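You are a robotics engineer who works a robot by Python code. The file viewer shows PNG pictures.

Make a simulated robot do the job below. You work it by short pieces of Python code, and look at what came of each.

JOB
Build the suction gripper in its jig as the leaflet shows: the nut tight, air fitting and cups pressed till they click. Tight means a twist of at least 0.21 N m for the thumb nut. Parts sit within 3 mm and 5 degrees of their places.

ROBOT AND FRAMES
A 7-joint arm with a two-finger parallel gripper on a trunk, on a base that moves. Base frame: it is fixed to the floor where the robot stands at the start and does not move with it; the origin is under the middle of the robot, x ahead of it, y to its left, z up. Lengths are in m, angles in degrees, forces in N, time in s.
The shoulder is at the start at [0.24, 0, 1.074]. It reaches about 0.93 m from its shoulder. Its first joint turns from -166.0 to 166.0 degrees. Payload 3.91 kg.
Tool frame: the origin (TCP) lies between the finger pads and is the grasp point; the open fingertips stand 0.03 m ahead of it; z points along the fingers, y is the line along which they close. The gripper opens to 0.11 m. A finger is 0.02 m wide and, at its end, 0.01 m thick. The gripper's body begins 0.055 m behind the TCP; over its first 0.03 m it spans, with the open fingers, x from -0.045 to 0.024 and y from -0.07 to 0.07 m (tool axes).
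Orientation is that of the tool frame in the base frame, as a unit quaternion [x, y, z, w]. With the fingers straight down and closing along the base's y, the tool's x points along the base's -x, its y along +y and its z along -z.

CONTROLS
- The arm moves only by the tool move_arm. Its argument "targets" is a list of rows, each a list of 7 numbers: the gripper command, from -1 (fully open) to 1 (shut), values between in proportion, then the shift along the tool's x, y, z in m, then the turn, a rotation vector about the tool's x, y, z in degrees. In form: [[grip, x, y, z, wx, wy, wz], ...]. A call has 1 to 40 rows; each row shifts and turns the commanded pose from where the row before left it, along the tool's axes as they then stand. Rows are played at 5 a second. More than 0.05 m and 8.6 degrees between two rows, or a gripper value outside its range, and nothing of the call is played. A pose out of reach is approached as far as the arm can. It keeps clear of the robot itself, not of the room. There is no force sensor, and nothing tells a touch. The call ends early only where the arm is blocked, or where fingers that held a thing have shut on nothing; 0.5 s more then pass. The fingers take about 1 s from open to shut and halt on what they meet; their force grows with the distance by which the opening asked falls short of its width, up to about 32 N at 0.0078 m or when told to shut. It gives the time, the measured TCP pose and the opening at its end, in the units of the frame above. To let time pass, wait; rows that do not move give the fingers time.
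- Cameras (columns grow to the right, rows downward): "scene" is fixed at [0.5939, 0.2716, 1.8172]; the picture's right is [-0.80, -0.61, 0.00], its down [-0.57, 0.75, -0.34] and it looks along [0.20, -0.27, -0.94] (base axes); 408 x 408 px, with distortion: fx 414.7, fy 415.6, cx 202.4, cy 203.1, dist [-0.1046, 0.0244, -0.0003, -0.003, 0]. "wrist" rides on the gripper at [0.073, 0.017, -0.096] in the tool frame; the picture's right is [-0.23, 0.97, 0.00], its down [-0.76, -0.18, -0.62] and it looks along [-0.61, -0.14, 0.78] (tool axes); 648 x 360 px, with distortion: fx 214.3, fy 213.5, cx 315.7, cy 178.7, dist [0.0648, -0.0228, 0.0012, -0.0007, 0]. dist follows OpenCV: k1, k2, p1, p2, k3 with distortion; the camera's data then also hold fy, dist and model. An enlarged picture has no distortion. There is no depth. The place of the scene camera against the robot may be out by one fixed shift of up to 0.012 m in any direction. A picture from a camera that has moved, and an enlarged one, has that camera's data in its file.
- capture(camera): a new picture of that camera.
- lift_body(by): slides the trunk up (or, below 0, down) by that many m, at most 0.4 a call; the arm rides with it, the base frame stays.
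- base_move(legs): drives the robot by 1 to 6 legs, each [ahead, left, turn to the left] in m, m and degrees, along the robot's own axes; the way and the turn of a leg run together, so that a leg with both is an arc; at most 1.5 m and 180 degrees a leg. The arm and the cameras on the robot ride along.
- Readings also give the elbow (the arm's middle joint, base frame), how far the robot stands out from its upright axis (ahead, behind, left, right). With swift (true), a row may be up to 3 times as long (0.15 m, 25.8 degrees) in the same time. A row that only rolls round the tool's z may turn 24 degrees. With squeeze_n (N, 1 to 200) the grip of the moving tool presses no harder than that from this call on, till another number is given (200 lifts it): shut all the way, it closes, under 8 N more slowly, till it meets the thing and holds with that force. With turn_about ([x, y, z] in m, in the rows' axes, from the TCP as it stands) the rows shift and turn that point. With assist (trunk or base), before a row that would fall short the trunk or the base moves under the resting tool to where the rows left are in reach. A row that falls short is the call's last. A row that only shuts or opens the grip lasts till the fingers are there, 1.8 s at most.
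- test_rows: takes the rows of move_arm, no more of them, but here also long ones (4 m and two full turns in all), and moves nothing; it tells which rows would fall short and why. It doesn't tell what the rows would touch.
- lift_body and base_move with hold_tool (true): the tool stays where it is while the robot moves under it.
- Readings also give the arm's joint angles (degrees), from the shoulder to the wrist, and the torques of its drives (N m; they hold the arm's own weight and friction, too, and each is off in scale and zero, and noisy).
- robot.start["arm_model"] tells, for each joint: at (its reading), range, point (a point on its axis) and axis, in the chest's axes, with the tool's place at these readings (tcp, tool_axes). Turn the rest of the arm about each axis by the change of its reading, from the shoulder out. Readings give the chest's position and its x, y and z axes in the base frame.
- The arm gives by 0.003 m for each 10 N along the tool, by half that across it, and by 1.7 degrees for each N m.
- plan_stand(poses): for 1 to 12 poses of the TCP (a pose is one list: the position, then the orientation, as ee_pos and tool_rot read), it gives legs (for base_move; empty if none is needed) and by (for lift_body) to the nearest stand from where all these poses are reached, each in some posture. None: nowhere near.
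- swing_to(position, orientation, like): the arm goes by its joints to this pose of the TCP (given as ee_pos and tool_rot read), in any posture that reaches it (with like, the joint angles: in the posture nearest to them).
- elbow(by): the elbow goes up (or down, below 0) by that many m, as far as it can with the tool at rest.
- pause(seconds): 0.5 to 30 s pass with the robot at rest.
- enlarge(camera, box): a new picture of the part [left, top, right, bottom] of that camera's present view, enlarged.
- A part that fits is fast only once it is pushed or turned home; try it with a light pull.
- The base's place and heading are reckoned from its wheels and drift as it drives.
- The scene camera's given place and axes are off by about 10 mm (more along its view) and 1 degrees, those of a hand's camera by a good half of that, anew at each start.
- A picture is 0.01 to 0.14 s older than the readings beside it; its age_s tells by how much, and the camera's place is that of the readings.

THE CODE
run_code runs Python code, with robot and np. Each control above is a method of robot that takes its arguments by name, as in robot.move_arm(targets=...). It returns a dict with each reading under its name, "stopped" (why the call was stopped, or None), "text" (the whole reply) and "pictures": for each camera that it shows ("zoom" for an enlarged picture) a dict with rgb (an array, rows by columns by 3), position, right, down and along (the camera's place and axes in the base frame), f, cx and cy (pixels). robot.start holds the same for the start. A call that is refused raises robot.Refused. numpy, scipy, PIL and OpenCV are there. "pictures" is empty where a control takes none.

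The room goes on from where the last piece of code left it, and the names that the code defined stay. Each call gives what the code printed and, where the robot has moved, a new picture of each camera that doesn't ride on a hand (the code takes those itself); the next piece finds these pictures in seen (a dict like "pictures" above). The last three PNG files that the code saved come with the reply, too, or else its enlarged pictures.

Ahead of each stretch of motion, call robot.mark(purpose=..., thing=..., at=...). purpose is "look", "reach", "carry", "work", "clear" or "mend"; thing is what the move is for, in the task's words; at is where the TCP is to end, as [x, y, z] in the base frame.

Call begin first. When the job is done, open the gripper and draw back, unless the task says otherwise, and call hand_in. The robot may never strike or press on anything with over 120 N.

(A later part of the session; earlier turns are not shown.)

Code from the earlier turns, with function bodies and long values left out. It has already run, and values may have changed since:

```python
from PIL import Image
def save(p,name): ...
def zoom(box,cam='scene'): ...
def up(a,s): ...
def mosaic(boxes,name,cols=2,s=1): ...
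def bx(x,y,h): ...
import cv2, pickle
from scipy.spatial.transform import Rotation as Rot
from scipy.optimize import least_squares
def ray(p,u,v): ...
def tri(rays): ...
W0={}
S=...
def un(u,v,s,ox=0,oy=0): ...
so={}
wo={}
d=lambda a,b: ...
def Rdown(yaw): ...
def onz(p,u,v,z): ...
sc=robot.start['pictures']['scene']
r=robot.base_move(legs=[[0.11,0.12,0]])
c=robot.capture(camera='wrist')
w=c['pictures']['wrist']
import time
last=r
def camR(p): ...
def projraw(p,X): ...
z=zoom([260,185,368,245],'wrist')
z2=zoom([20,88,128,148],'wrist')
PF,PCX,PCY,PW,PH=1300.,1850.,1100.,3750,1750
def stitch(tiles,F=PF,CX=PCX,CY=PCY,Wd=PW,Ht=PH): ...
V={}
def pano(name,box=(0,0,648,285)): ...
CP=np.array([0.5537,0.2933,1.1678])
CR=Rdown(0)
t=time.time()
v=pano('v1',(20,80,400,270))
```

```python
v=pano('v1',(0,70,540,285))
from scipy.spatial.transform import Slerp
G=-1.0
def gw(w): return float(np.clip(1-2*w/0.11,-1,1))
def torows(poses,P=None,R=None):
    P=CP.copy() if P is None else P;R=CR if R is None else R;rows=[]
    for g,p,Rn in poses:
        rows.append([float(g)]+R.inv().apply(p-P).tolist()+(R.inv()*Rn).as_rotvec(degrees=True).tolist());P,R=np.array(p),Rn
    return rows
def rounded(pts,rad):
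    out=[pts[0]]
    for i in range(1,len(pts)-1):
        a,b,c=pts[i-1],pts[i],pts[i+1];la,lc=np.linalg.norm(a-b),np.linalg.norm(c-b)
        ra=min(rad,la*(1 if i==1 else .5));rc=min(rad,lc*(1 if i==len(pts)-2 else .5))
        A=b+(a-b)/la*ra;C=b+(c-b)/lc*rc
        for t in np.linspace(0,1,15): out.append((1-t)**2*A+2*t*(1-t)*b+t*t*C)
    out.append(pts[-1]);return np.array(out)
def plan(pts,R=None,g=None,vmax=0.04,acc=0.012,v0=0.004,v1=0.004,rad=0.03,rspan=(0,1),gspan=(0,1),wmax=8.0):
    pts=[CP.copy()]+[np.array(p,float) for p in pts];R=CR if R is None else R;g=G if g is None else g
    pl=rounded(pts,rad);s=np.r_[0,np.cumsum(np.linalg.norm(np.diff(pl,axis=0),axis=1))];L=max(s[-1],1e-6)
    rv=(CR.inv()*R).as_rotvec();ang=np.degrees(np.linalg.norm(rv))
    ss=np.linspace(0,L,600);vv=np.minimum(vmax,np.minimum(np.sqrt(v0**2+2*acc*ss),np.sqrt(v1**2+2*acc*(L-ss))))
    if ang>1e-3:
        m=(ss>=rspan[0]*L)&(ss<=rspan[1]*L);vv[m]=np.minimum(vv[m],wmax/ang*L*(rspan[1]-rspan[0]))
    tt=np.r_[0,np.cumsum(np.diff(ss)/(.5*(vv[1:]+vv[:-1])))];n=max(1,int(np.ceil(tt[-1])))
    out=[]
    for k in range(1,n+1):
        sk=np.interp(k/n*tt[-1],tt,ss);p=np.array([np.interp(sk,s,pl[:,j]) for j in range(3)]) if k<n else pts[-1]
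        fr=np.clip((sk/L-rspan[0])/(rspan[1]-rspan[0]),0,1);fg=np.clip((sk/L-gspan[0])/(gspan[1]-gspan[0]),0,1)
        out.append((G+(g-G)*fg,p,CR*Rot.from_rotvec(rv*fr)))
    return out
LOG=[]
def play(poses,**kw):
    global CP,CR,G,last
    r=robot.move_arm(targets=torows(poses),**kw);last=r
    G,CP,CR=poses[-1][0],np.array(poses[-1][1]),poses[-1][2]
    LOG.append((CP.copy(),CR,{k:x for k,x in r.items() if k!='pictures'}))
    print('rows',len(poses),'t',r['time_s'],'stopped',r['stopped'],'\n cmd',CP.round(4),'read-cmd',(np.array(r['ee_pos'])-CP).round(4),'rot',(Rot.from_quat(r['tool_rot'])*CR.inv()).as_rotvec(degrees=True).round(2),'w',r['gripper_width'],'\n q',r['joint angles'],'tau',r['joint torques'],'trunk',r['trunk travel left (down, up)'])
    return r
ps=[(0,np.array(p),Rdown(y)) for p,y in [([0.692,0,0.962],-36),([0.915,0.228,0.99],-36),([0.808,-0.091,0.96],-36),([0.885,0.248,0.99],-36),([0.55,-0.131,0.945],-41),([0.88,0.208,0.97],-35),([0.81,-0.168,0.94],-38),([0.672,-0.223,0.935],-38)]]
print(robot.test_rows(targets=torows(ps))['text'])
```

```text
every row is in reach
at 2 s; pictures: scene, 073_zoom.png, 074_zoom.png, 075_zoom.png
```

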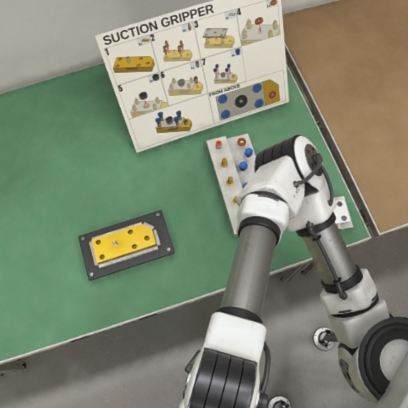

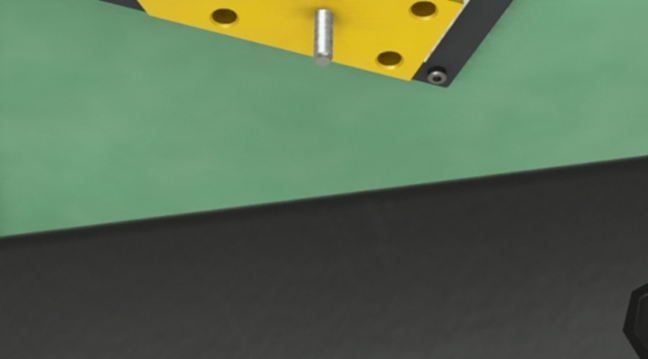

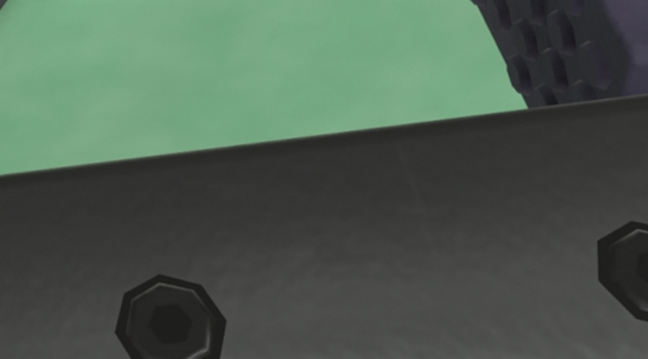

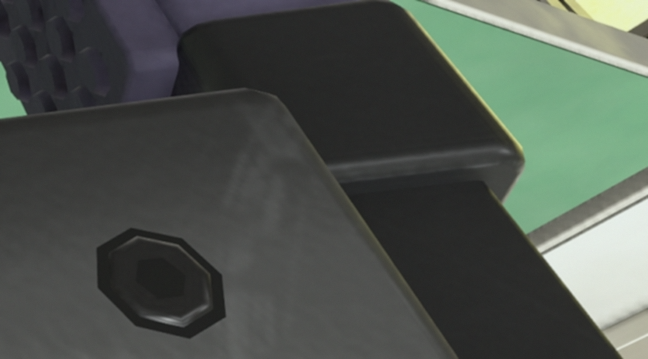

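```python
robot.mark(purpose='reach',thing='first cup stem',at=[0.692,0.0,0.962])
r=play(plan([[0.660,0.075,1.06]],Rdown(-28),gw(0.06)))
v=pano('v2',(0,30,648,285))
Image.fromarray(up(v['rgb'],0.4)).save('a.png')
print(v['position'],r['pictures'].keys())
```

```text
rows 10 t 4.6 stopped None 
 cmd [0.66  0.075 1.06 ] read-cmd [ 0.001  -0.0008  0.0017] rot [-0.11  0.03 -0.02] w 0.059 
 q [77.5, 106.5, -62.7, 129.3, -59.8, 99.4, -93.6] tau [1.18, 15.07, 10.66, -3.95, 0.04, -0.21, -0.04] trunk [-0.589, 0.094]
[0.6044 0.1249 1.1561] dict_keys([])
at 5 s; pictures: scene, a.png
```

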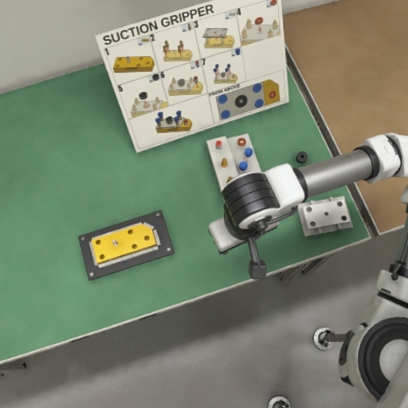

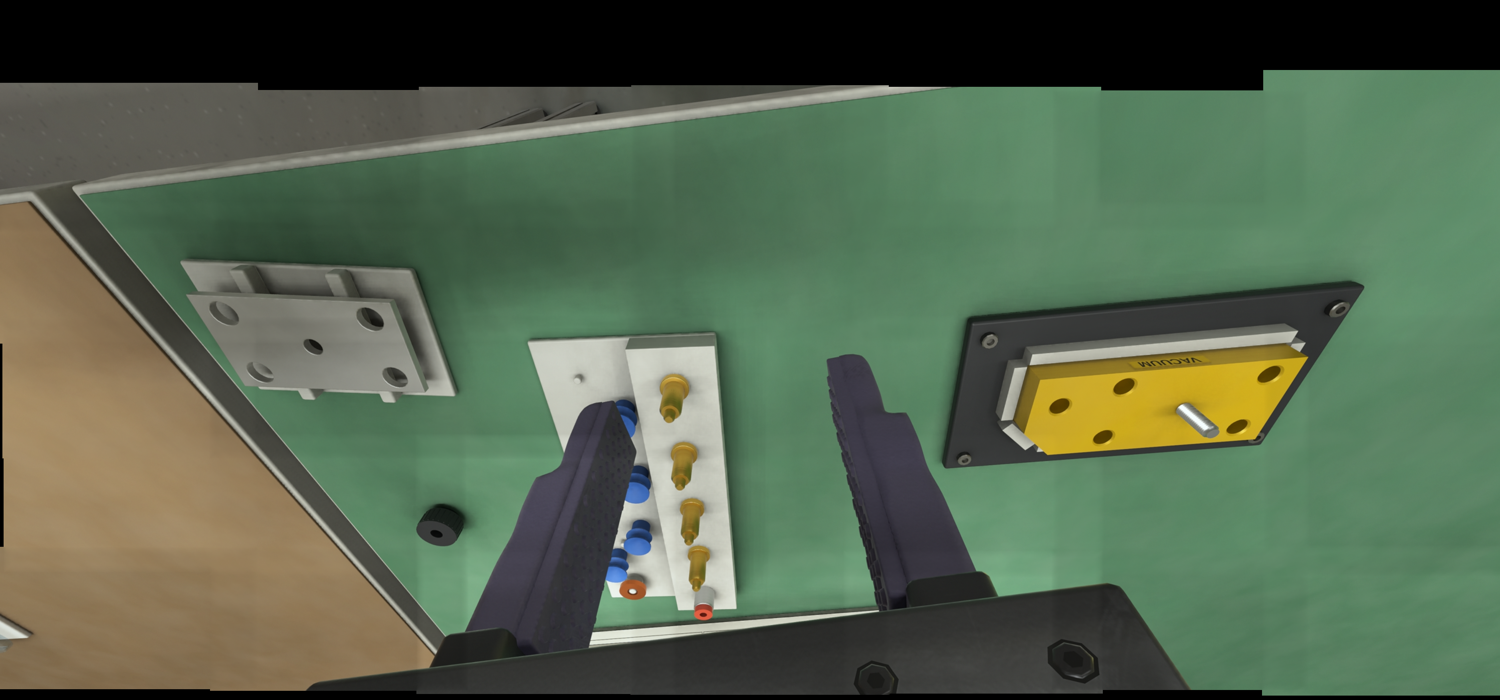

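```python
def pose(v): return (v['o'],v['R']) if 'o' in v else (np.array(v['position']),camR(v))
def proj(v,X):
    o,R=pose(v);c=(np.asarray(X)-o)@R
    return np.stack([v['f']*c[...,0]/c[...,2]+v['cx'],v['f']*c[...,1]/c[...,2]+v['cy']],-1)
def vray(v,uv):
    o,R=pose(v);d=R@np.array([(uv[0]-v['cx'])/v['f'],(uv[1]-v['cy'])/v['f'],1]);return o,d/np.linalg.norm(d)
def vonz(v,uv,z):
    o,d=vray(v,uv);return o+d*(z-o[2])/d[2]
a=np.radians(55);EU=np.array([np.cos(a),np.sin(a),0]);EV=np.array([np.sin(a),-np.cos(a),0]);EZ=np.array([0,0,1.])
def samp(v,X):
    uv=proj(v,X).astype(np.float32);return cv2.remap(v['rgb'],uv[...,0],uv[...,1],cv2.INTER_CUBIC)
def rect(v,c,hw,hh=None,res=1e-4,eu=None,ev=None):
    eu=EU if eu is None else eu;ev=EV if ev is None else ev
    hh=hh or hw;nu,nv=int(round(hw/res)),int(round(hh/res))
    U,Vv=np.meshgrid(np.arange(-nu,nu)*res,np.arange(-nv,nv)*res)
    return samp(v,np.asarray(c)+U[...,None]*eu+Vv[...,None]*ev)
def grid(ims,cols,name,labels=None):
    h=max(i.shape[0] for i in ims);w=max(i.shape[1] for i in ims);rows=-(-len(ims)//cols);o=np.zeros((rows*h,cols*w,3),np.uint8)
    for k,im in enumerate(ims):
        y,x=k//cols*h,k%cols*w;o[y:y+im.shape[0],x:x+im.shape[1]]=im
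        if labels: cv2.putText(o,str(labels[k]),(x+3,y+14),0,0.45,(255,0,255),1,cv2.LINE_AA)
    Image.fromarray(o).save(name)
def crop(v,uv,hw,hh=None,s=2):
    hh=hh or hw;M=np.array([[s,0,-s*(uv[0]-hw)],[0,s,-s*(uv[1]-hh)]],float)
    return cv2.warpAffine(v['rgb'],M,(int(2*hw*s),int(2*hh*s)),flags=cv2.INTER_CUBIC)
jc=np.array([0.868,0.195,0.932])
grid([rect(x,jc,0.11,0.05,2e-4) for x in (S['jig'],V['v1'],V['v2'])],1,'a.png')
grid([crop(V['v2'],(1650,1200),350,400,1.5)],1,'b.png')
```

```text
at 5 s; pictures: a.png, b.png
```

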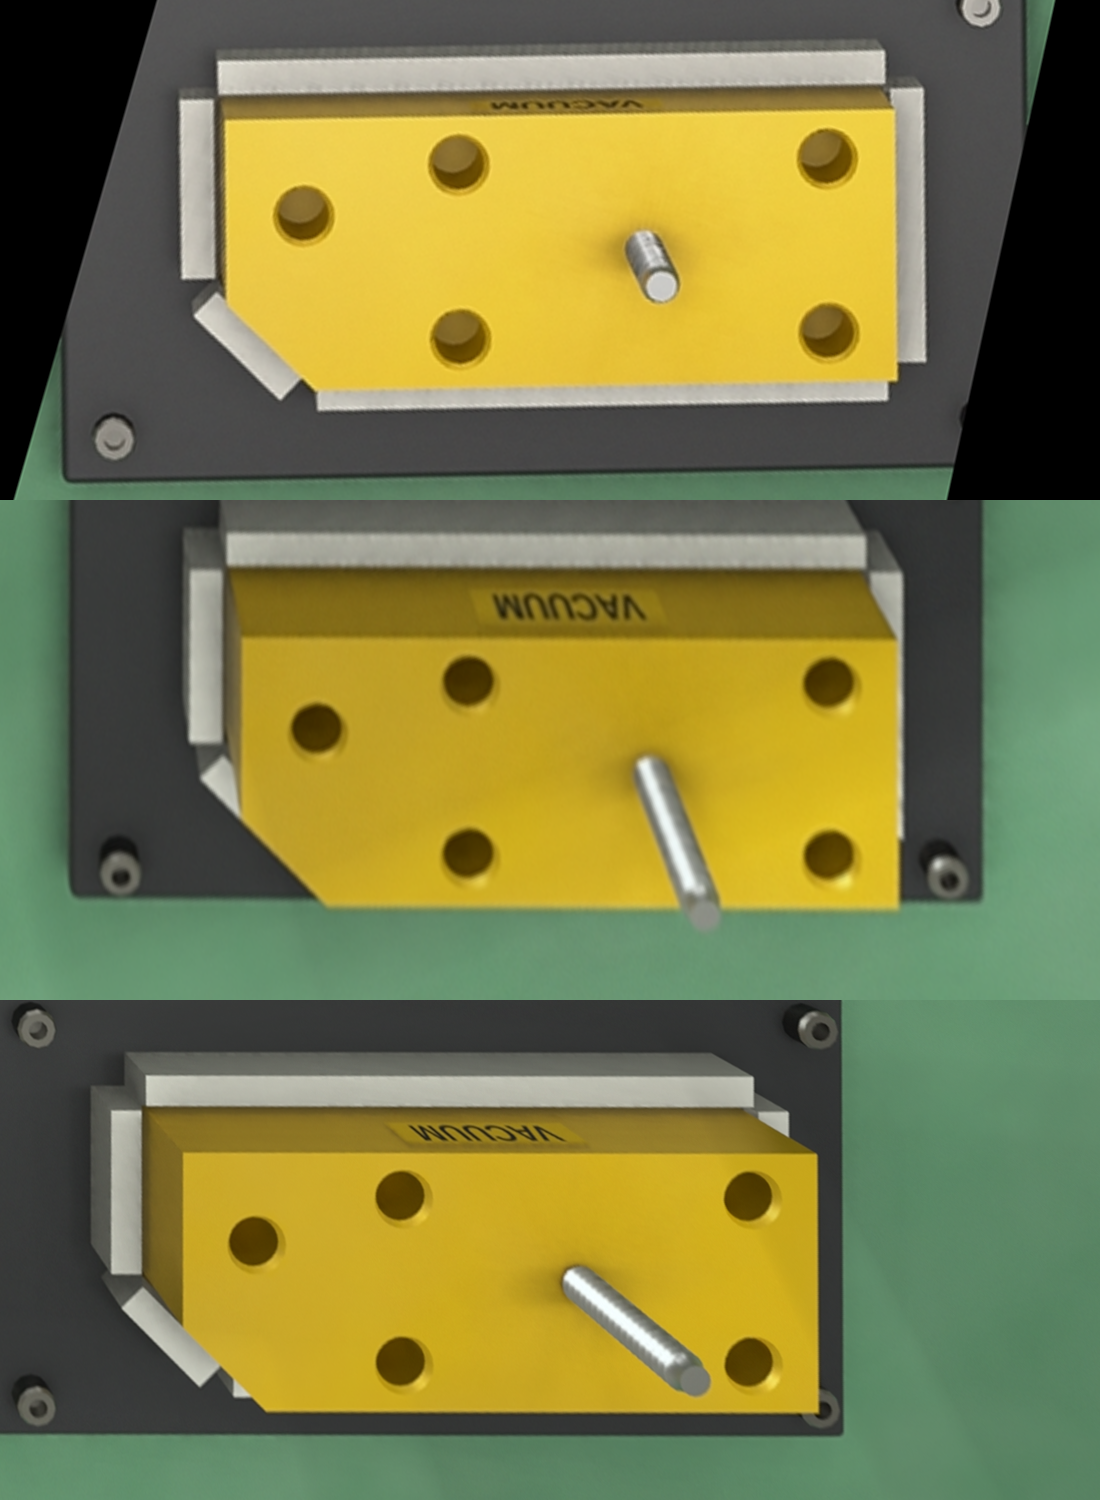

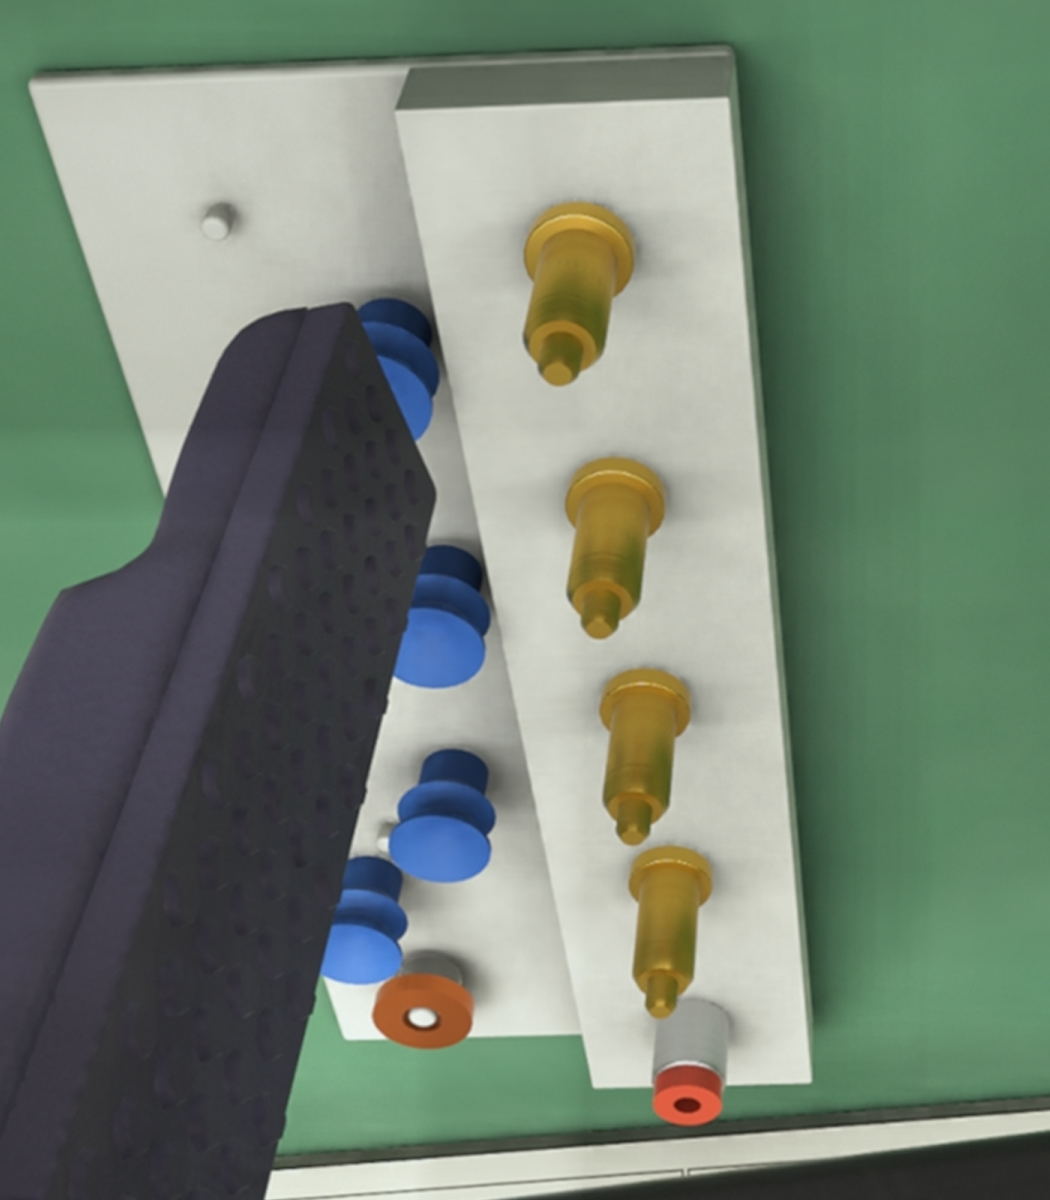

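```python
grid([crop(V['v1'],(1320,1150),150,150,2),crop(V['v1'],(2400,950),150,150,2),crop(V['v2'],(1500,1100),150,150,2),crop(V['v2'],(2150,1000),150,150,2)],2,'a.png')
pc0=np.array([0.5495,-0.1312,0.91])
grid([rect(x,pc0,0.08,0.045,2e-4) for x in (V['v1'],V['v2'])]+[np.hstack([crop(V['v1'],(555,1150),100,100,2),crop(V['v2'],(1100,1310),100,100,2)])],1,'b.png')
grid([crop(V['v1'],(1060,1180),220,260,2)],1,'c.png')
```

```text
at 5 s; pictures: a.png, b.png, c.png
```

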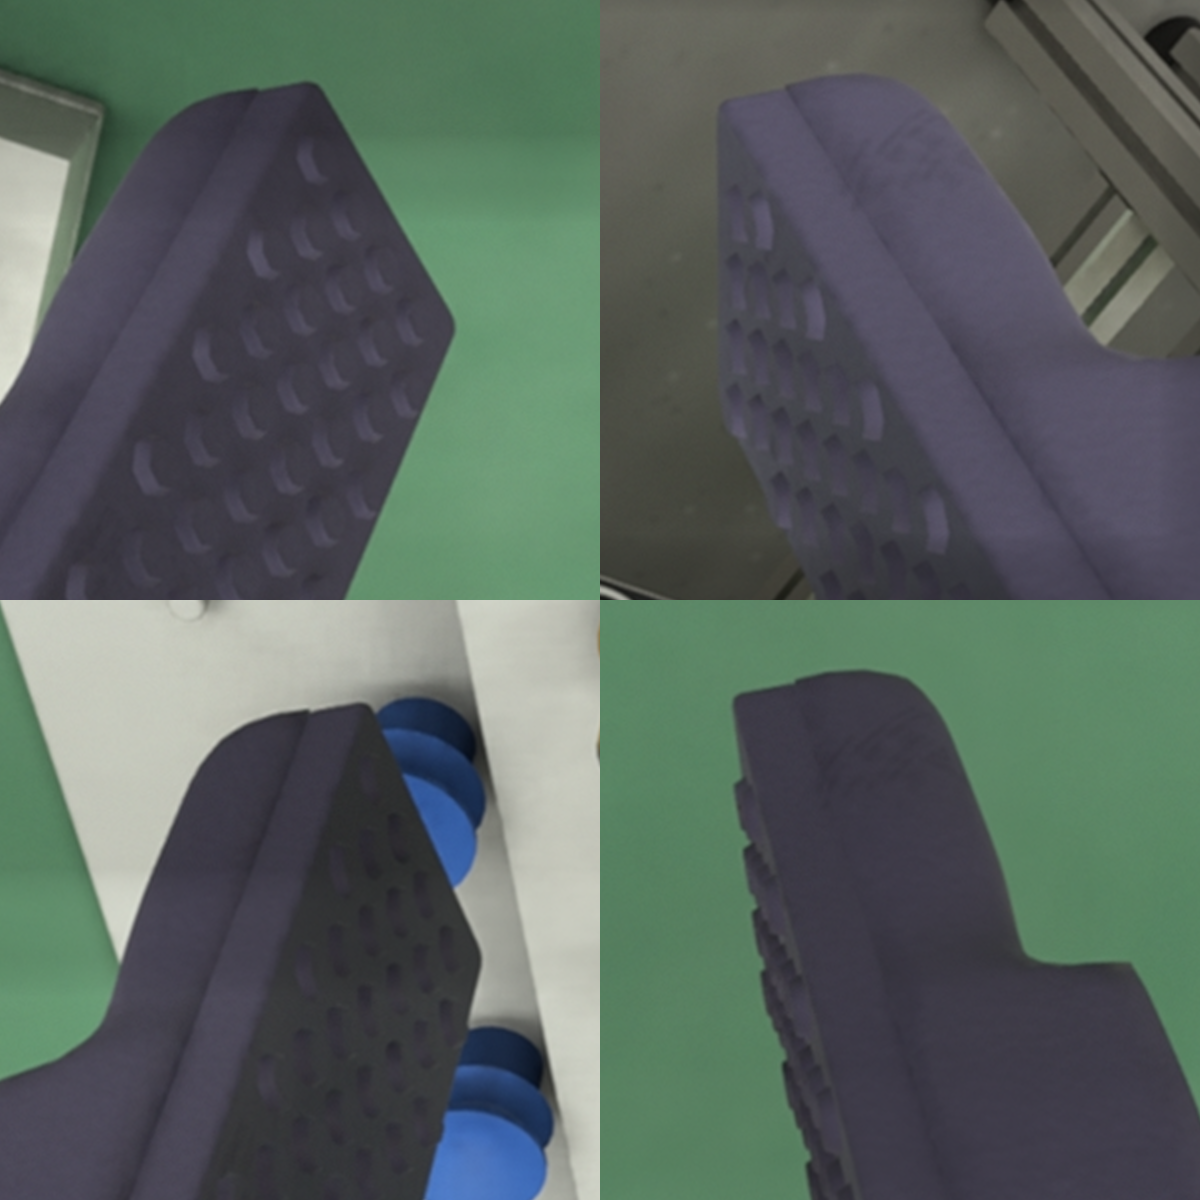

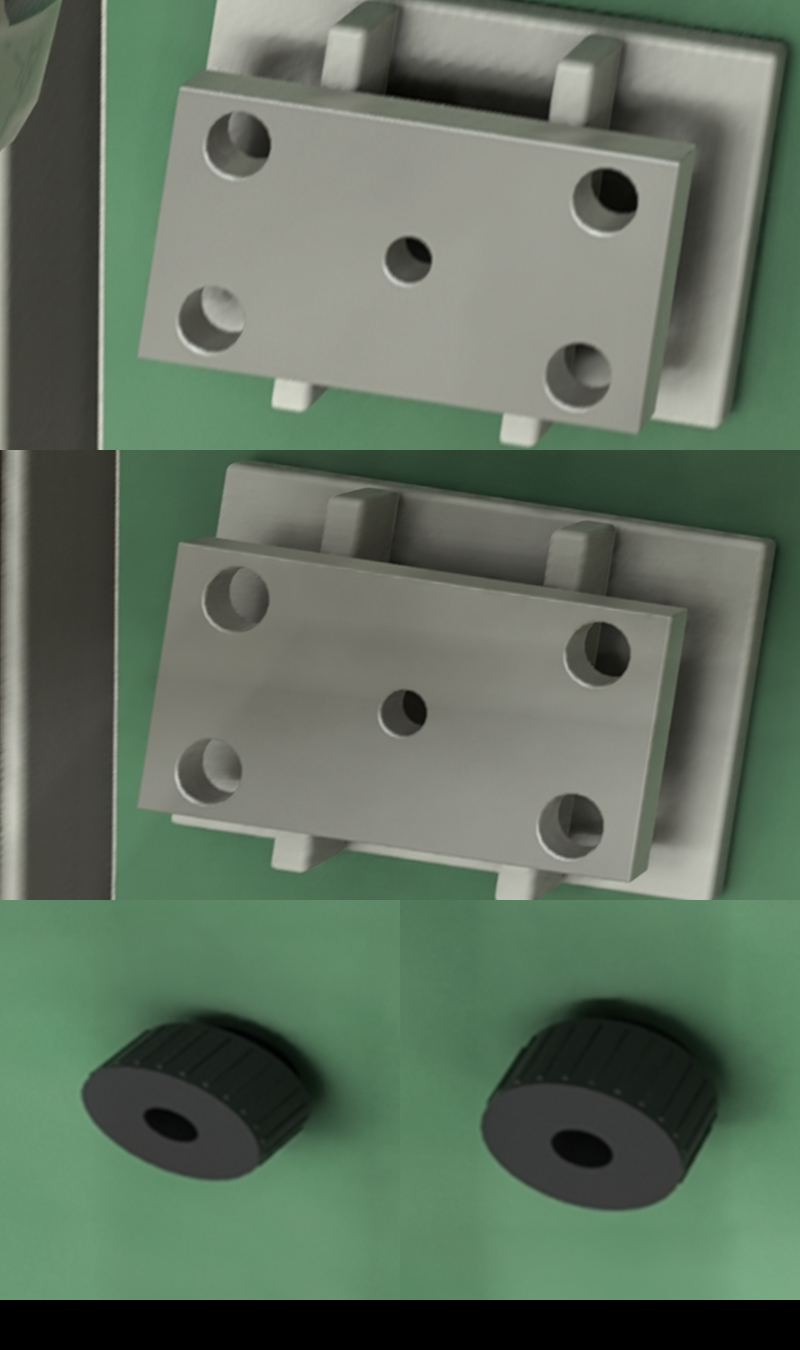

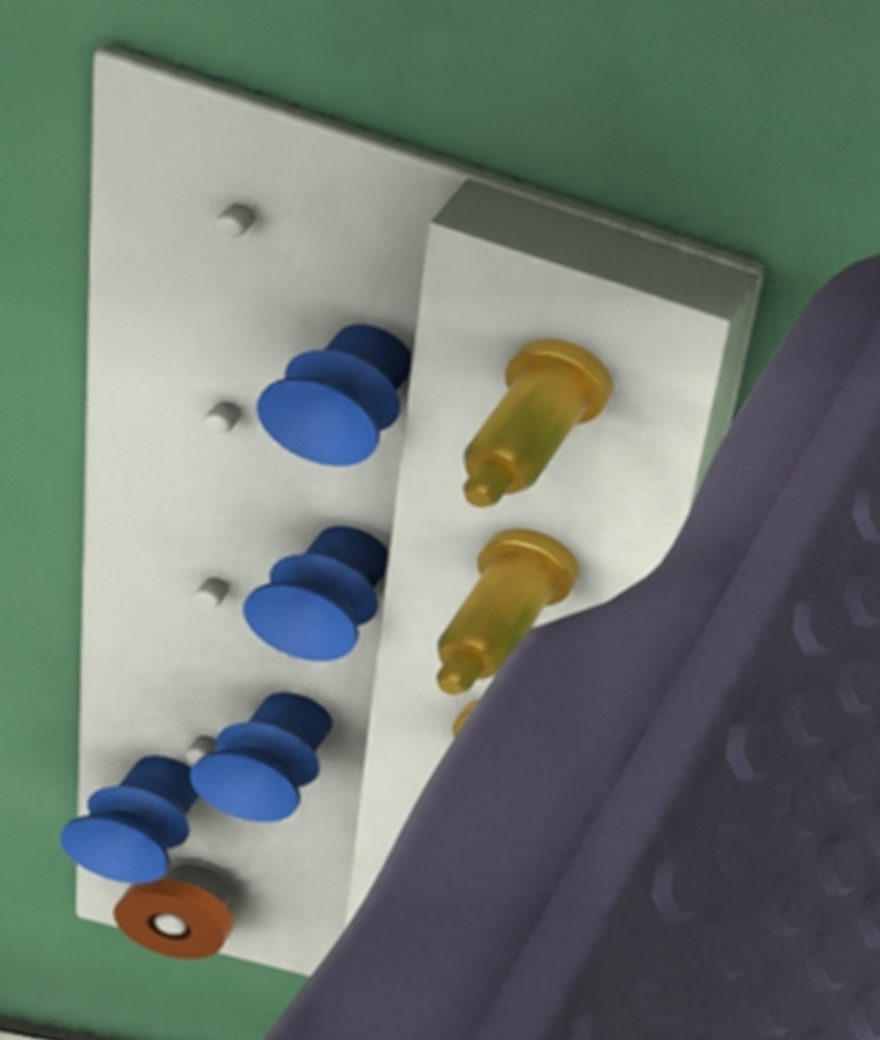

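```python
OBS={}
def nrm(v,uv): return np.array([(uv[0]-v['cx'])/v['f'],(uv[1]-v['cy'])/v['f']])
def add(vn,v,n,uv,sig=0.7): OBS[(vn,n)]=(nrm(v,uv),sig/v['f'])
for n,(p,uv) in so.items(): add('S',p,n,uv,1.5 if n[0]=='c' else 0.7)
for n,(p,uv) in wo.items(): add('v0',p,n,uv,1.5 if n in 'FDCB' or n[0]=='c' else 0.8)
def addrect(vn,v,c,hw,hh,res,d,oy=0,ox=0,sig=0.7):
    for n,(u,w_) in d.items(): add(vn,v,n,proj(v,c+((u-ox)*res-hw)*EU+((w_-oy)*res-hh)*EV),sig)
def addcrop(vn,org,s,d,ox=0,oy=0,sig=0.7):
    for n,(u,w_) in d.items(): add(vn,V[vn],n,(org[0]+(u-ox)/s,org[1]+(w_-oy)/s),1.5 if n[0]=='c' else sig)
addrect('S',S['jig'],jc,.11,.05,2e-4,dict(k1=(225,120),k2=(895,109),k3=(897,380),k4=(317,391),stud=(661,286)))
addrect('v1',V['v1'],jc,.11,.05,2e-4,dict(k1=(242,636),k2=(896,639),k3=(899,909),k4=(329,907),stud=(705,916),scfr=(120,876),scfl=(948,878)),500)
addrect('v2',V['v2'],jc,.11,.05,2e-4,dict(k1=(183,1152),k2=(817,1154),k3=(819,1413),k4=(266,1412),stud=(696,1381),scnl=(820,1031),scfr=(37,1408),scnr=(37,1029)),1000)
add('v0',W0['jig'],'scnr',un(322,187,2));add('v0',W0['jig'],'k1',un(394,328,2));add('v0',W0['jig'],'k2',un(936,471,2))
for n,uv in dict(scnr=(155,121),scnl=(775,295)).items(): add('v1',z,n,un(*uv,1.5))
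del OBS[('v1','scfl')]
addcrop('v2',(1300,800),1.5,dict(t1=(396,109),t2=(730,98),t3=(811,1082),t4=(593,1087),s1=(558,372),s2=(598,627),s3=(632,834),s4=(660,1008),fit=(687,1105),wpin=(423,1017),p1=(215,227),c2=(436,648),c3=(440,848),c4=(358,954)))
addcrop('v1',(840,920),2,dict(t1=(432,223),t2=(729,321),s1=(480,495),s2=(451,683),wpin=(170,924),p1=(231,225),p2=(219,420),p3=(209,596),c1=(318,421),c2=(302,622),c3=(246,787),c4=(116,850)))
addrect('v1',V['v1'],pc0,.08,.045,2e-4,dict(pnr=(237,146),pnl=(604,202),pfl=(577,377),pfr=(210,319),pc=(407,260)))
addrect('v2',V['v2'],pc0,.08,.045,2e-4,dict(pnr=(235,600),pnl=(597,655),pfl=(570,827),pfr=(208,772),pc=(402,714)),450)
addcrop('v1',(455,1050),2,dict(nut=(171,1124)),0,900);addcrop('v2',(1000,1210),2,dict(nut=(582,1148)),400,900)
for n,uv in dict(t3=(57,115),t4=(227,74)).items(): add('S',S['t1'],n,un(*uv,1.4),1)
for n,uv in dict(t1=(965,497),t2=(781,545)).items(): add('S',S['t2'],n,un(*uv,1.4,571),1)
for n,uv in dict(t1=(621,97),t2=(809,157),t3=(555,654),t4=(402,616)).items(): add('v0',W0['tray'],n,un(*uv,2),1)
FO=[]
def addf(v,w,sx,sy,org,uv,s=2): FO.append((w,sx,sy,nrm(v,(org[0]+uv[0]/s,org[1]+uv[1]/s))))
addf(V['v1'],.1101,1,-1,(1170,1000),(315,81));addf(V['v1'],.1101,-1,-1,(1170,1000),(457,326));addf(V['v1'],.1101,1,1,(2250,800),(118,102))
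addf(V['v2'],.059,1,-1,(1350,950),(369,101));addf(V['v2'],.059,-1,-1,(1350,950),(483,358));addf(V['v2'],.059,1,1,(2000,850),(133,96))
w0=robot.start['pictures']['wrist']
V['v0']=dict(W0['tray'],cmd=(np.array([0.4488,0.1764,1.1677]),Rdown(0)),name='v0')
MR0=Rot.from_matrix([(V[n]['cmd'][1].inv().as_matrix()@camR(V[n])) for n in V]).mean()
Mp0=np.array([0.073,0.017,-0.096])
print([V[n]['cmd'][1].inv().apply(V[n]['position']-V[n]['cmd'][0]).round(4) for n in V])
PLANES=[['k1','k2','k3','k4','A','B','C','D','F'],['pnr','pnl','pfl','pfr','pc'],['t1','t2','t3','t4'],['s1','s2','s3','s4'],['c1','c2','c3','c4'],['p1','p2','p3','p4'],['scfr','scnl','scnr']]
PT={}
def BA(verbose=True):
    global PT,Mp,MR,FG,SCP
    vn=sorted({k[0] for k in OBS}-{'S'});pn=sorted({k[1] for k in OBS})
    X0=[]
    for n in pn:
        if n in PT: X0.append(PT[n])
        else:
            k=[k for k in OBS if k[1]==n][0];o,R=(sc['position'],camR(sc)) if k[0]=='S' else pose(V[k[0]]);d=R@np.r_[OBS[k][0],1];X0.append(o+d*(0.915-o[2])/d[2])
    keys=list(OBS);vi=np.array([0 if k[0]=='S' else 1+vn.index(k[0]) for k in keys]);pi=np.array([pn.index(k[1]) for k in keys])
    ob=np.array([OBS[k][0] for k in keys]);sg=np.array([OBS[k][1] for k in keys])[:,None];Rs=camR(sc)
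    def unpack(x):
        mp=Mp0+x[6:9];mr=(Rot.from_rotvec(x[9:12])*MR0).as_matrix()
        Os=[sc['position']+x[0:3]];Rr=[Rot.from_rotvec(x[3:6]).as_matrix()@Rs]
        for i,n in enumerate(vn):
            d=x[15+6*i:21+6*i];Rt=(Rot.from_rotvec(d[3:])*V[n]['cmd'][1]).as_matrix();Os.append(V[n]['cmd'][0]+d[:3]+Rt@mp);Rr.append(Rt@mr)
        return mp,mr,np.array(Os),np.array(Rr),x[15+6*len(vn):].reshape(-1,3)
    def res(x):
        mp,mr,Os,Rr,X=unpack(x)
        c=np.einsum('ni,nij->nj',X[pi]-Os[vi],Rr[vi]);out=[((c[:,:2]/c[:,2:]-ob)/sg).ravel()]
        for w,sx,sy,xy in FO:
            c=(np.array([sx*x[12],sy*(w/2+x[13]),x[14]])-mp)@mr;out.append((c[:2]/c[2]-xy)*1300/1.0)
        out+=[x[0:3]/.015,x[3:6]/.02,x[6:9]/.005,x[9:12]/.01,(x[12:15]-[.01,.0005,.03])/[.001,.001,.0003]]
        for i,n in enumerate(vn):
            out.append(x[15+6*i:21+6*i]/([.006,.006,.0005,.002,.002,.01] if n=='v0' else [.0005]*3+[.002]*3))
        for pl in PLANES:
            zz=np.array([X[pn.index(n),2] for n in pl if n in pn]);out.append((zz-zz.mean())/1e-4)
        return np.concatenate(out)
    x0=np.r_[np.zeros(12),.01,.0005,.03,np.zeros(6*len(vn)),np.ravel(X0)]
    s=least_squares(res,x0,x_scale=1e-3);s=least_squares(res,s.x,x_scale=1e-3,loss='soft_l1',f_scale=2)
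    Mp,MR,Os,Rr,X=unpack(s.x);FG=s.x[12:15];PT=dict(zip(pn,X));SCP=(Os[0],Rr[0])
    sd=np.sqrt(np.diag(np.linalg.pinv(s.jac.T@s.jac)))
    for p in S.values(): p['o'],p['R']=SCP
    for i,n in enumerate(vn): V[n]['o'],V[n]['R']=Os[i+1],Rr[i+1]
    e=s.fun[:2*len(keys)].reshape(-1,2)
    print('rms',e.std().round(2),'bad',[(k,x.round(1)) for k,x in zip(keys,e) if abs(x).max()>2.5],'finger',s.fun[2*len(keys):2*len(keys)+2*len(FO)].round(1))
    print('scene',s.x[:3].round(4),np.degrees(s.x[3:6]).round(2),'mount',s.x[6:9].round(4),sd[6:9].round(4),np.degrees(s.x[9:12]).round(2),np.degrees(sd[9:12]).round(2),'FG',FG.round(4))
    for i,n in enumerate(vn): print(n,s.x[15+6*i:18+6*i].round(4),np.degrees(s.x[18+6*i:21+6*i]).round(2))
    if verbose:
        for n,x,q in zip(pn,X,sd[15+6*len(vn):].reshape(-1,3)): print(n,x.round(4),q.round(4))
np.set_printoptions(suppress=True,linewidth=160)
BA()
```

```text
[array([ 0.073 ,  0.0161, -0.0963]), array([ 0.0725,  0.018 , -0.0961]), array([ 0.0726,  0.0164, -0.0955])]
rms 0.44 bad [] finger [ 0.1  0.1  0.3 -0.   0.4 -0.  -0.5  0.2  0.2 -0.3 -0.4 -0. ]
scene [-0.0104 -0.0019 -0.0043] [ 0.59 -1.02 -0.31] mount [0.0096 0.0061 0.0027] [0.0004 0.0003 0.0006] [-0.05  0.42 -0.41] [0.1  0.12 0.09] FG [0.0097 0.0009 0.03  ]
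v0 [-0.003  -0.002   0.0001] [0.06 0.01 0.02]
v1 [-0.0001  0.0001 -0.0004] [0.06 0.06 0.02]
v2 [ 0.0002 -0.      0.0003] [-0.21 -0.   -0.05]
A [0.928  0.2354 0.9082] [0.0015 0.0009 0.0013]
B [0.8987 0.2559 0.9082] [0.0014 0.0008 0.0013]
C [0.885  0.173  0.9082] [0.0013 0.0008 0.0013]
D [0.8554 0.1935 0.9082] [0.0012 0.0008 0.0013]
F [0.8455 0.1616 0.9082] [0.0012 0.0008 0.0013]
c1 [ 0.6932 -0.0455  0.9024] [0.0009 0.0011 0.0013]
c2 [ 0.7367 -0.0788  0.9024] [0.001  0.0012 0.0013]
c3 [ 0.7747 -0.1185  0.9024] [0.0011 0.0014 0.0013]
c4 [ 0.7858 -0.1563  0.9024] [0.0012 0.0015 0.0013]
fit [ 0.8538 -0.1251  0.9174] [0.0013 0.0014 0.0013]
k1 [0.82   0.16   0.9082] [0.0011 0.0007 0.0013]
k2 [0.8984 0.2732 0.9082] [0.0014 0.0008 0.0013]
k3 [0.9444 0.2414 0.9082] [0.0015 0.0008 0.0013]
k4 [0.8764 0.1428 0.9082] [0.0012 0.0008 0.0013]
nut [ 0.673  -0.2268  0.8965] [0.001  0.0016 0.0013]
p1 [ 0.6597 -0.0492  0.886 ] [0.0008 0.001  0.0013]
p2 [ 0.6988 -0.0798  0.886 ] [0.0009 0.0012 0.0013]
p3 [ 0.7382 -0.1105  0.886 ] [0.001  0.0013 0.0013]
p4 [ 0.7776 -0.1416  0.886 ] [0.0011 0.0014 0.0013]
pc [ 0.5484 -0.1349  0.8977] [0.0007 0.0012 0.0013]
pfl [ 0.5874 -0.1193  0.8977] [0.0007 0.0012 0.0013]
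pfr [ 0.5355 -0.1747  0.8977] [0.0008 0.0014 0.0013]
pnl [ 0.5613 -0.0947  0.8977] [0.0007 0.0011 0.0013]
pnr [ 0.5093 -0.1503  0.8978] [0.0008 0.0013 0.0013]
s1 [ 0.6969 -0.0019  0.929 ] [0.0008 0.0009 0.0012]
s2 [ 0.7361 -0.0328  0.929 ] [0.0009 0.001  0.0012]
s3 [ 0.7751 -0.0633  0.929 ] [0.001  0.0011 0.0012]
s4 [ 0.8144 -0.094   0.929 ] [0.0011 0.0012 0.0012]
scfr [0.8659 0.0999 0.8899] [0.0012 0.0009 0.0014]
scnl [0.8975 0.3005 0.8899] [0.0014 0.0008 0.0014]
scnr [0.7936 0.1501 0.8898] [0.001  0.0007 0.0014]
stud [0.8916 0.2146 0.9324] [0.0013 0.0007 0.0013]
t1 [ 0.6619 -0.0055  0.8962] [0.0007 0.0009 0.0013]
t2 [0.6926 0.0332 0.8962] [0.0008 0.0008 0.0013]
t3 [ 0.8883 -0.1208  0.8962] [0.0014 0.0015 0.0013]
t4 [ 0.8576 -0.1597  0.8962] [0.0014 0.0016 0.0013]
wpin [ 0.8167 -0.1722  0.8939] [0.0013 0.0016 0.0014]
at 5 s; pictures: none, as the robot has not moved
```

```python
robot.mark(purpose='reach',thing='first cup stem',at=[0.697,-0.002,0.934])
r=play(plan([[0.6969,-0.0019,0.973]],Rdown(-36),gw(0.03)))
def setpose(v): v['o']=v['cmd'][0]+v['cmd'][1].apply(Mp);v['R']=v['cmd'][1].as_matrix()@MR
def look(name,box=(0,0,648,285)):
    v=pano(name,box);setpose(v);return v
def overview(v,name='a.png',s=0.4):
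    im=cv2.resize(v['rgb'],None,fx=s,fy=s,interpolation=cv2.INTER_AREA)
    Image.fromarray(im).save(name)
def featcrops(v,names,name,hw=50,s=2.5,cols=5):
    ims=[];v['fc']={};lab=[]
    for n in names:
        uv=proj(v,PT[n])
        if not(0<uv[0]<PW and 0<uv[1]<PH) or (PT[n]-v['o'])@v['R'][:,2]<0: continue
        im=crop(v,uv,hw,hw,s);c=int(hw*s);im[c,c-3:c+4]=(255,0,255);im[c-3:c+4,c]=(255,0,255);k=len(ims)
        v['fc'][n]=(uv,(k%cols*2*c+c,k//cols*2*c+c),s);ims.append(im);lab.append(f'{n} {v["fc"][n][1]}')
    grid(ims,cols,name,lab)
def addfc(v,d,sig=0.8):
    for n,p in d.items():
        uv,c,s=v['fc'][n];add(v['name'],v,n,uv+(np.array(p)-c)/s,sig)
v=look('v3');overview(v)
featcrops(v,['s1','s2','s3','s4','fit','t1','t2','t3','t4','p1','pnr','pnl','pfl','pfr','pc','nut','k1','k4','scnr','scfr'],'b.png')
```

```text
rows 6 t 6.5 stopped None 
 cmd [ 0.6969 -0.0019  0.973 ] read-cmd [-0.001   0.0001  0.0006] rot [ 0.15 -0.29 -0.11] w 0.0291 
 q [83.6, 98.2, -76.4, 127.0, -75.3, 95.5, -98.7] tau [1.23, 17.66, 12.22, -1.69, 0.09, -0.11, 0.0] trunk [-0.589, 0.094]
at 7 s; pictures: scene, a.png, b.png
```

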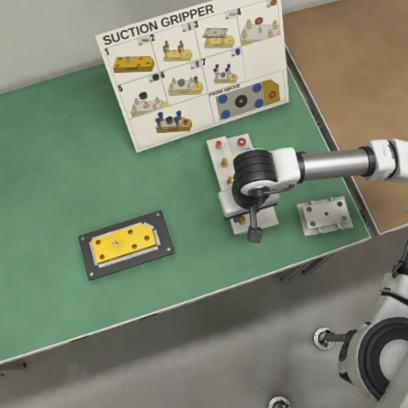

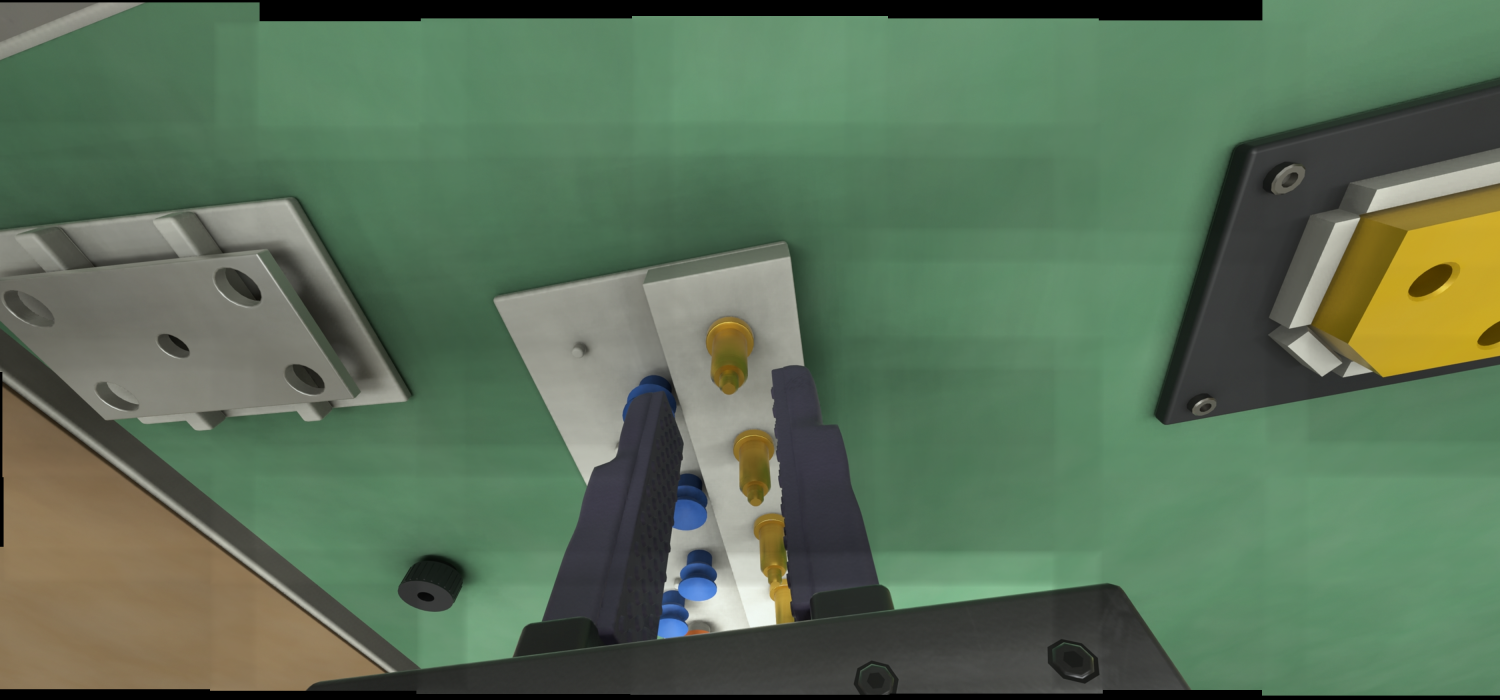

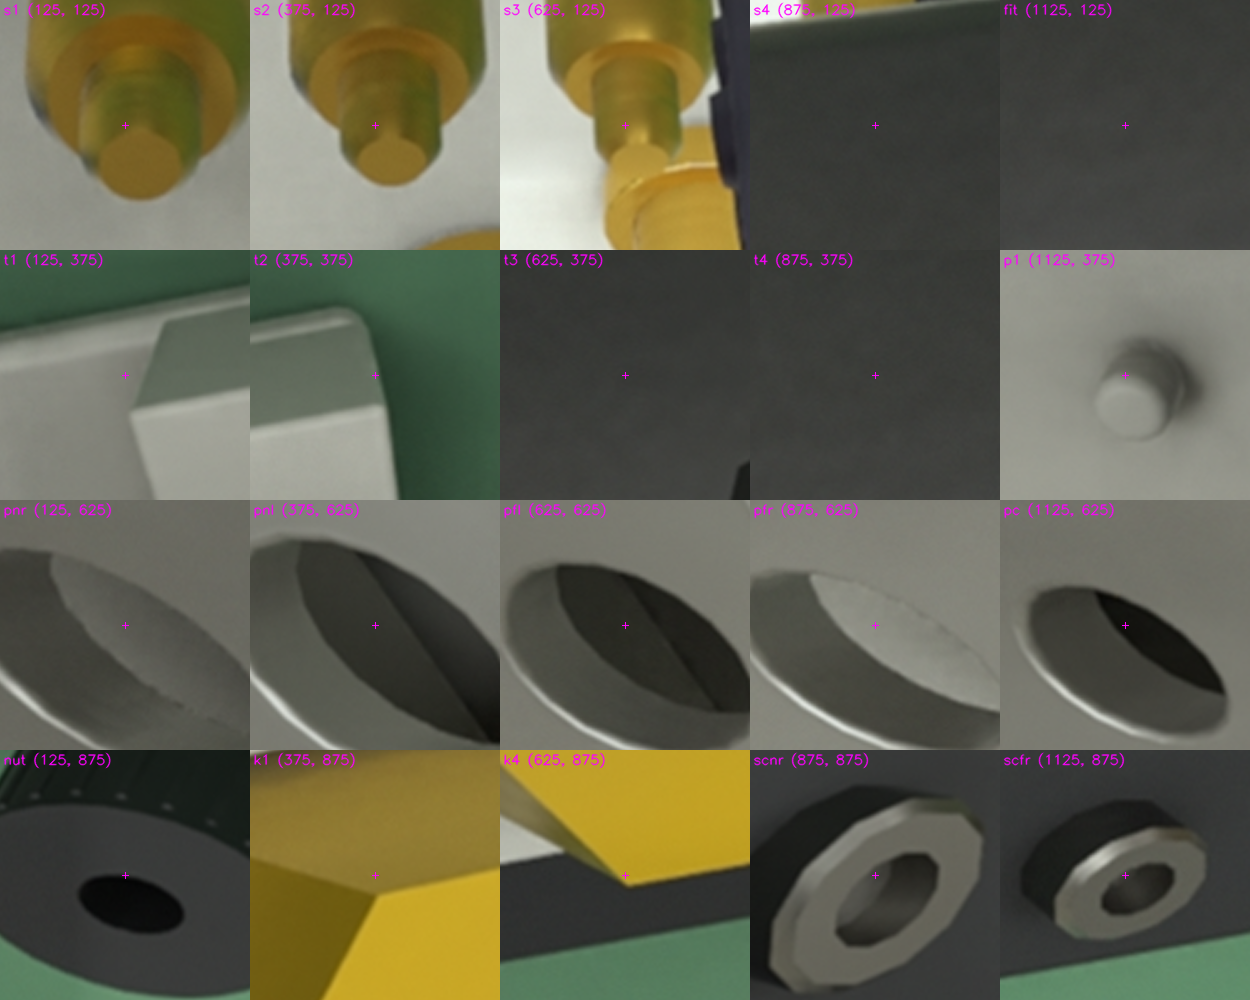

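```python
addfc(v,dict(s1=(140,164),s2=(391,161),s3=(638,159),t1=(131,411),t2=(386,404),p1=(1130,406),nut=(131,904),k1=(378,896),k4=(628,887),scnr=(887,900),scfr=(1138,889)))
addfc(v,dict(pc=(1124,665)),1.5)
BA()
def side(v,c,hw,z0,z1,res=1e-4,ticks=True):
    o,_=pose(v);d=np.array(c)-o;d[2]=0;d/=np.linalg.norm(d);e=np.array([-d[1],d[0],0])
    U,Z=np.meshgrid(np.arange(-hw,hw,res),np.arange(z1,z0,-res));im=samp(v,np.array([c[0],c[1],0])+U[...,None]*e+Z[...,None]*EZ)
    for zz in np.arange(np.ceil(z0*200)/200,z1,0.005):
        y=int(round((z1-zz)/res));cv2.line(im,(0,y),(12,y),(255,0,255),1);cv2.putText(im,'%.3f'%zz,(14,y+4),0,0.4,(255,0,255),1,cv2.LINE_AA)
    im[::6,int(round(hw/res))]=(255,0,255)
    return im
def circ(c,r,n=120,ax=None):
    t=np.linspace(0,2*np.pi,n,endpoint=False);e1,e2=np.array([1.,0,0]),np.array([0,1.,0])
    if ax is not None: e1=np.cross(e2,ax);e1/=np.linalg.norm(e1);e2=np.cross(ax,e1)
    return np.asarray(c)+r*(np.cos(t)[:,None]*e1+np.sin(t)[:,None]*e2)
def over(v,c,hw,hh,s,curves,cols=None):
    uv0=proj(v,c);im=crop(v,uv0,hw,hh,s)
    for k,X in enumerate(curves):
        for p in (proj(v,np.atleast_2d(X))-uv0+[hw,hh])*s: cv2.circle(im,(int(p[0]*16),int(p[1]*16)),10,cols[k] if cols else (255,0,255),-1,cv2.LINE_AA,4)
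    return im
zt=PT['t1'][2]
def prof(c,z0,pr,n=40,ax=None): return [circ(np.array([c[0],c[1],z0])+h*(EZ if ax is None else ax),r,n,ax) for h,r in pr]
STEM=[(0,.008),(.003,.008),(.026,.0045),(.024,.0055),(.033,.00175)]
grid([over(V[n],PT['s1']-[0,0,.015],90,130,4,prof(PT['s1'],zt,STEM)) for n in ('v2','v3')],2,'a.png')
```

```text
rms 0.51 bad [] finger [ 0.  -0.1  0.3 -0.   0.3  0.1 -0.5  0.1  0.2 -0.2 -0.3  0. ]
scene [-0.0103 -0.0019 -0.0039] [ 0.57 -1.03 -0.22] mount [0.0097 0.006  0.0027] [0.0004 0.0003 0.0006] [-0.07  0.39 -0.44] [0.09 0.1  0.08] FG [0.0097 0.0009 0.03  ]
v0 [-0.0026 -0.0024  0.0003] [-0.01  0.02  0.08]
v1 [-0.     -0.0001 -0.0002] [-0.01  0.07  0.08]
v2 [ 0.0008 -0.0001  0.0007] [-0.26  0.02  0.01]
v3 [-0.0007  0.0003 -0.0008] [ 0.12 -0.12 -0.08]
A [0.9284 0.2357 0.9084] [0.0011 0.0007 0.0011]
B [0.8991 0.2561 0.9084] [0.0011 0.0007 0.0011]
C [0.8855 0.1732 0.9084] [0.001  0.0007 0.0011]
D [0.8559 0.1936 0.9084] [0.001  0.0006 0.0011]
F [0.8461 0.1617 0.9084] [0.0009 0.0006 0.0011]
c1 [ 0.6939 -0.0456  0.9031] [0.0008 0.0008 0.0011]
c2 [ 0.7375 -0.0788  0.9031] [0.0008 0.0009 0.0011]
c3 [ 0.7756 -0.1184  0.9031] [0.0009 0.001  0.0011]
c4 [ 0.7868 -0.1563  0.9031] [0.001  0.0011 0.0011]
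fit [ 0.8546 -0.1249  0.9181] [0.001  0.001  0.0011]
k1 [0.8205 0.16   0.9084] [0.0008 0.0005 0.001 ]
k2 [0.8988 0.2734 0.9084] [0.0011 0.0007 0.0011]
k3 [0.9449 0.2417 0.9084] [0.0012 0.0007 0.0011]
k4 [0.877  0.1429 0.9084] [0.0009 0.0006 0.0011]
nut [ 0.6741 -0.227   0.8972] [0.0008 0.0011 0.0011]
p1 [ 0.6604 -0.0493  0.8868] [0.0006 0.0007 0.0011]
p2 [ 0.6996 -0.0799  0.8867] [0.0007 0.0008 0.0011]
p3 [ 0.7391 -0.1105  0.8867] [0.0008 0.0009 0.0011]
p4 [ 0.7785 -0.1416  0.8868] [0.0009 0.001  0.0011]
pc [ 0.5493 -0.1351  0.8984] [0.0006 0.0008 0.001 ]
pfl [ 0.5883 -0.1195  0.8984] [0.0006 0.0008 0.001 ]
pfr [ 0.5365 -0.1751  0.8984] [0.0007 0.0009 0.001 ]
pnl [ 0.5621 -0.095   0.8984] [0.0006 0.0008 0.001 ]
pnr [ 0.5103 -0.1506  0.8984] [0.0006 0.0009 0.001 ]
s1 [ 0.6976 -0.0019  0.9298] [0.0006 0.0006 0.001 ]
s2 [ 0.7368 -0.0327  0.9299] [0.0007 0.0007 0.001 ]
s3 [ 0.7759 -0.0633  0.9299] [0.0008 0.0008 0.001 ]
s4 [ 0.8151 -0.0938  0.9299] [0.0009 0.0008 0.001 ]
scfr [0.8663 0.1001 0.8905] [0.0009 0.0006 0.0011]
scnl [0.8976 0.3005 0.8905] [0.0011 0.0007 0.0011]
scnr [0.7941 0.1501 0.8905] [0.0008 0.0005 0.0011]
stud [0.892  0.2148 0.9328] [0.001  0.0006 0.0011]
t1 [ 0.6626 -0.0057  0.897 ] [0.0006 0.0006 0.001 ]
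t2 [0.6931 0.0332 0.897 ] [0.0006 0.0005 0.001 ]
t3 [ 0.8892 -0.1206  0.897 ] [0.0011 0.001  0.001 ]
t4 [ 0.8585 -0.1596  0.897 ] [0.001  0.0011 0.001 ]
wpin [ 0.8176 -0.172   0.8947] [0.001  0.0011 0.0012]
at 7 s; pictures: a.png
```

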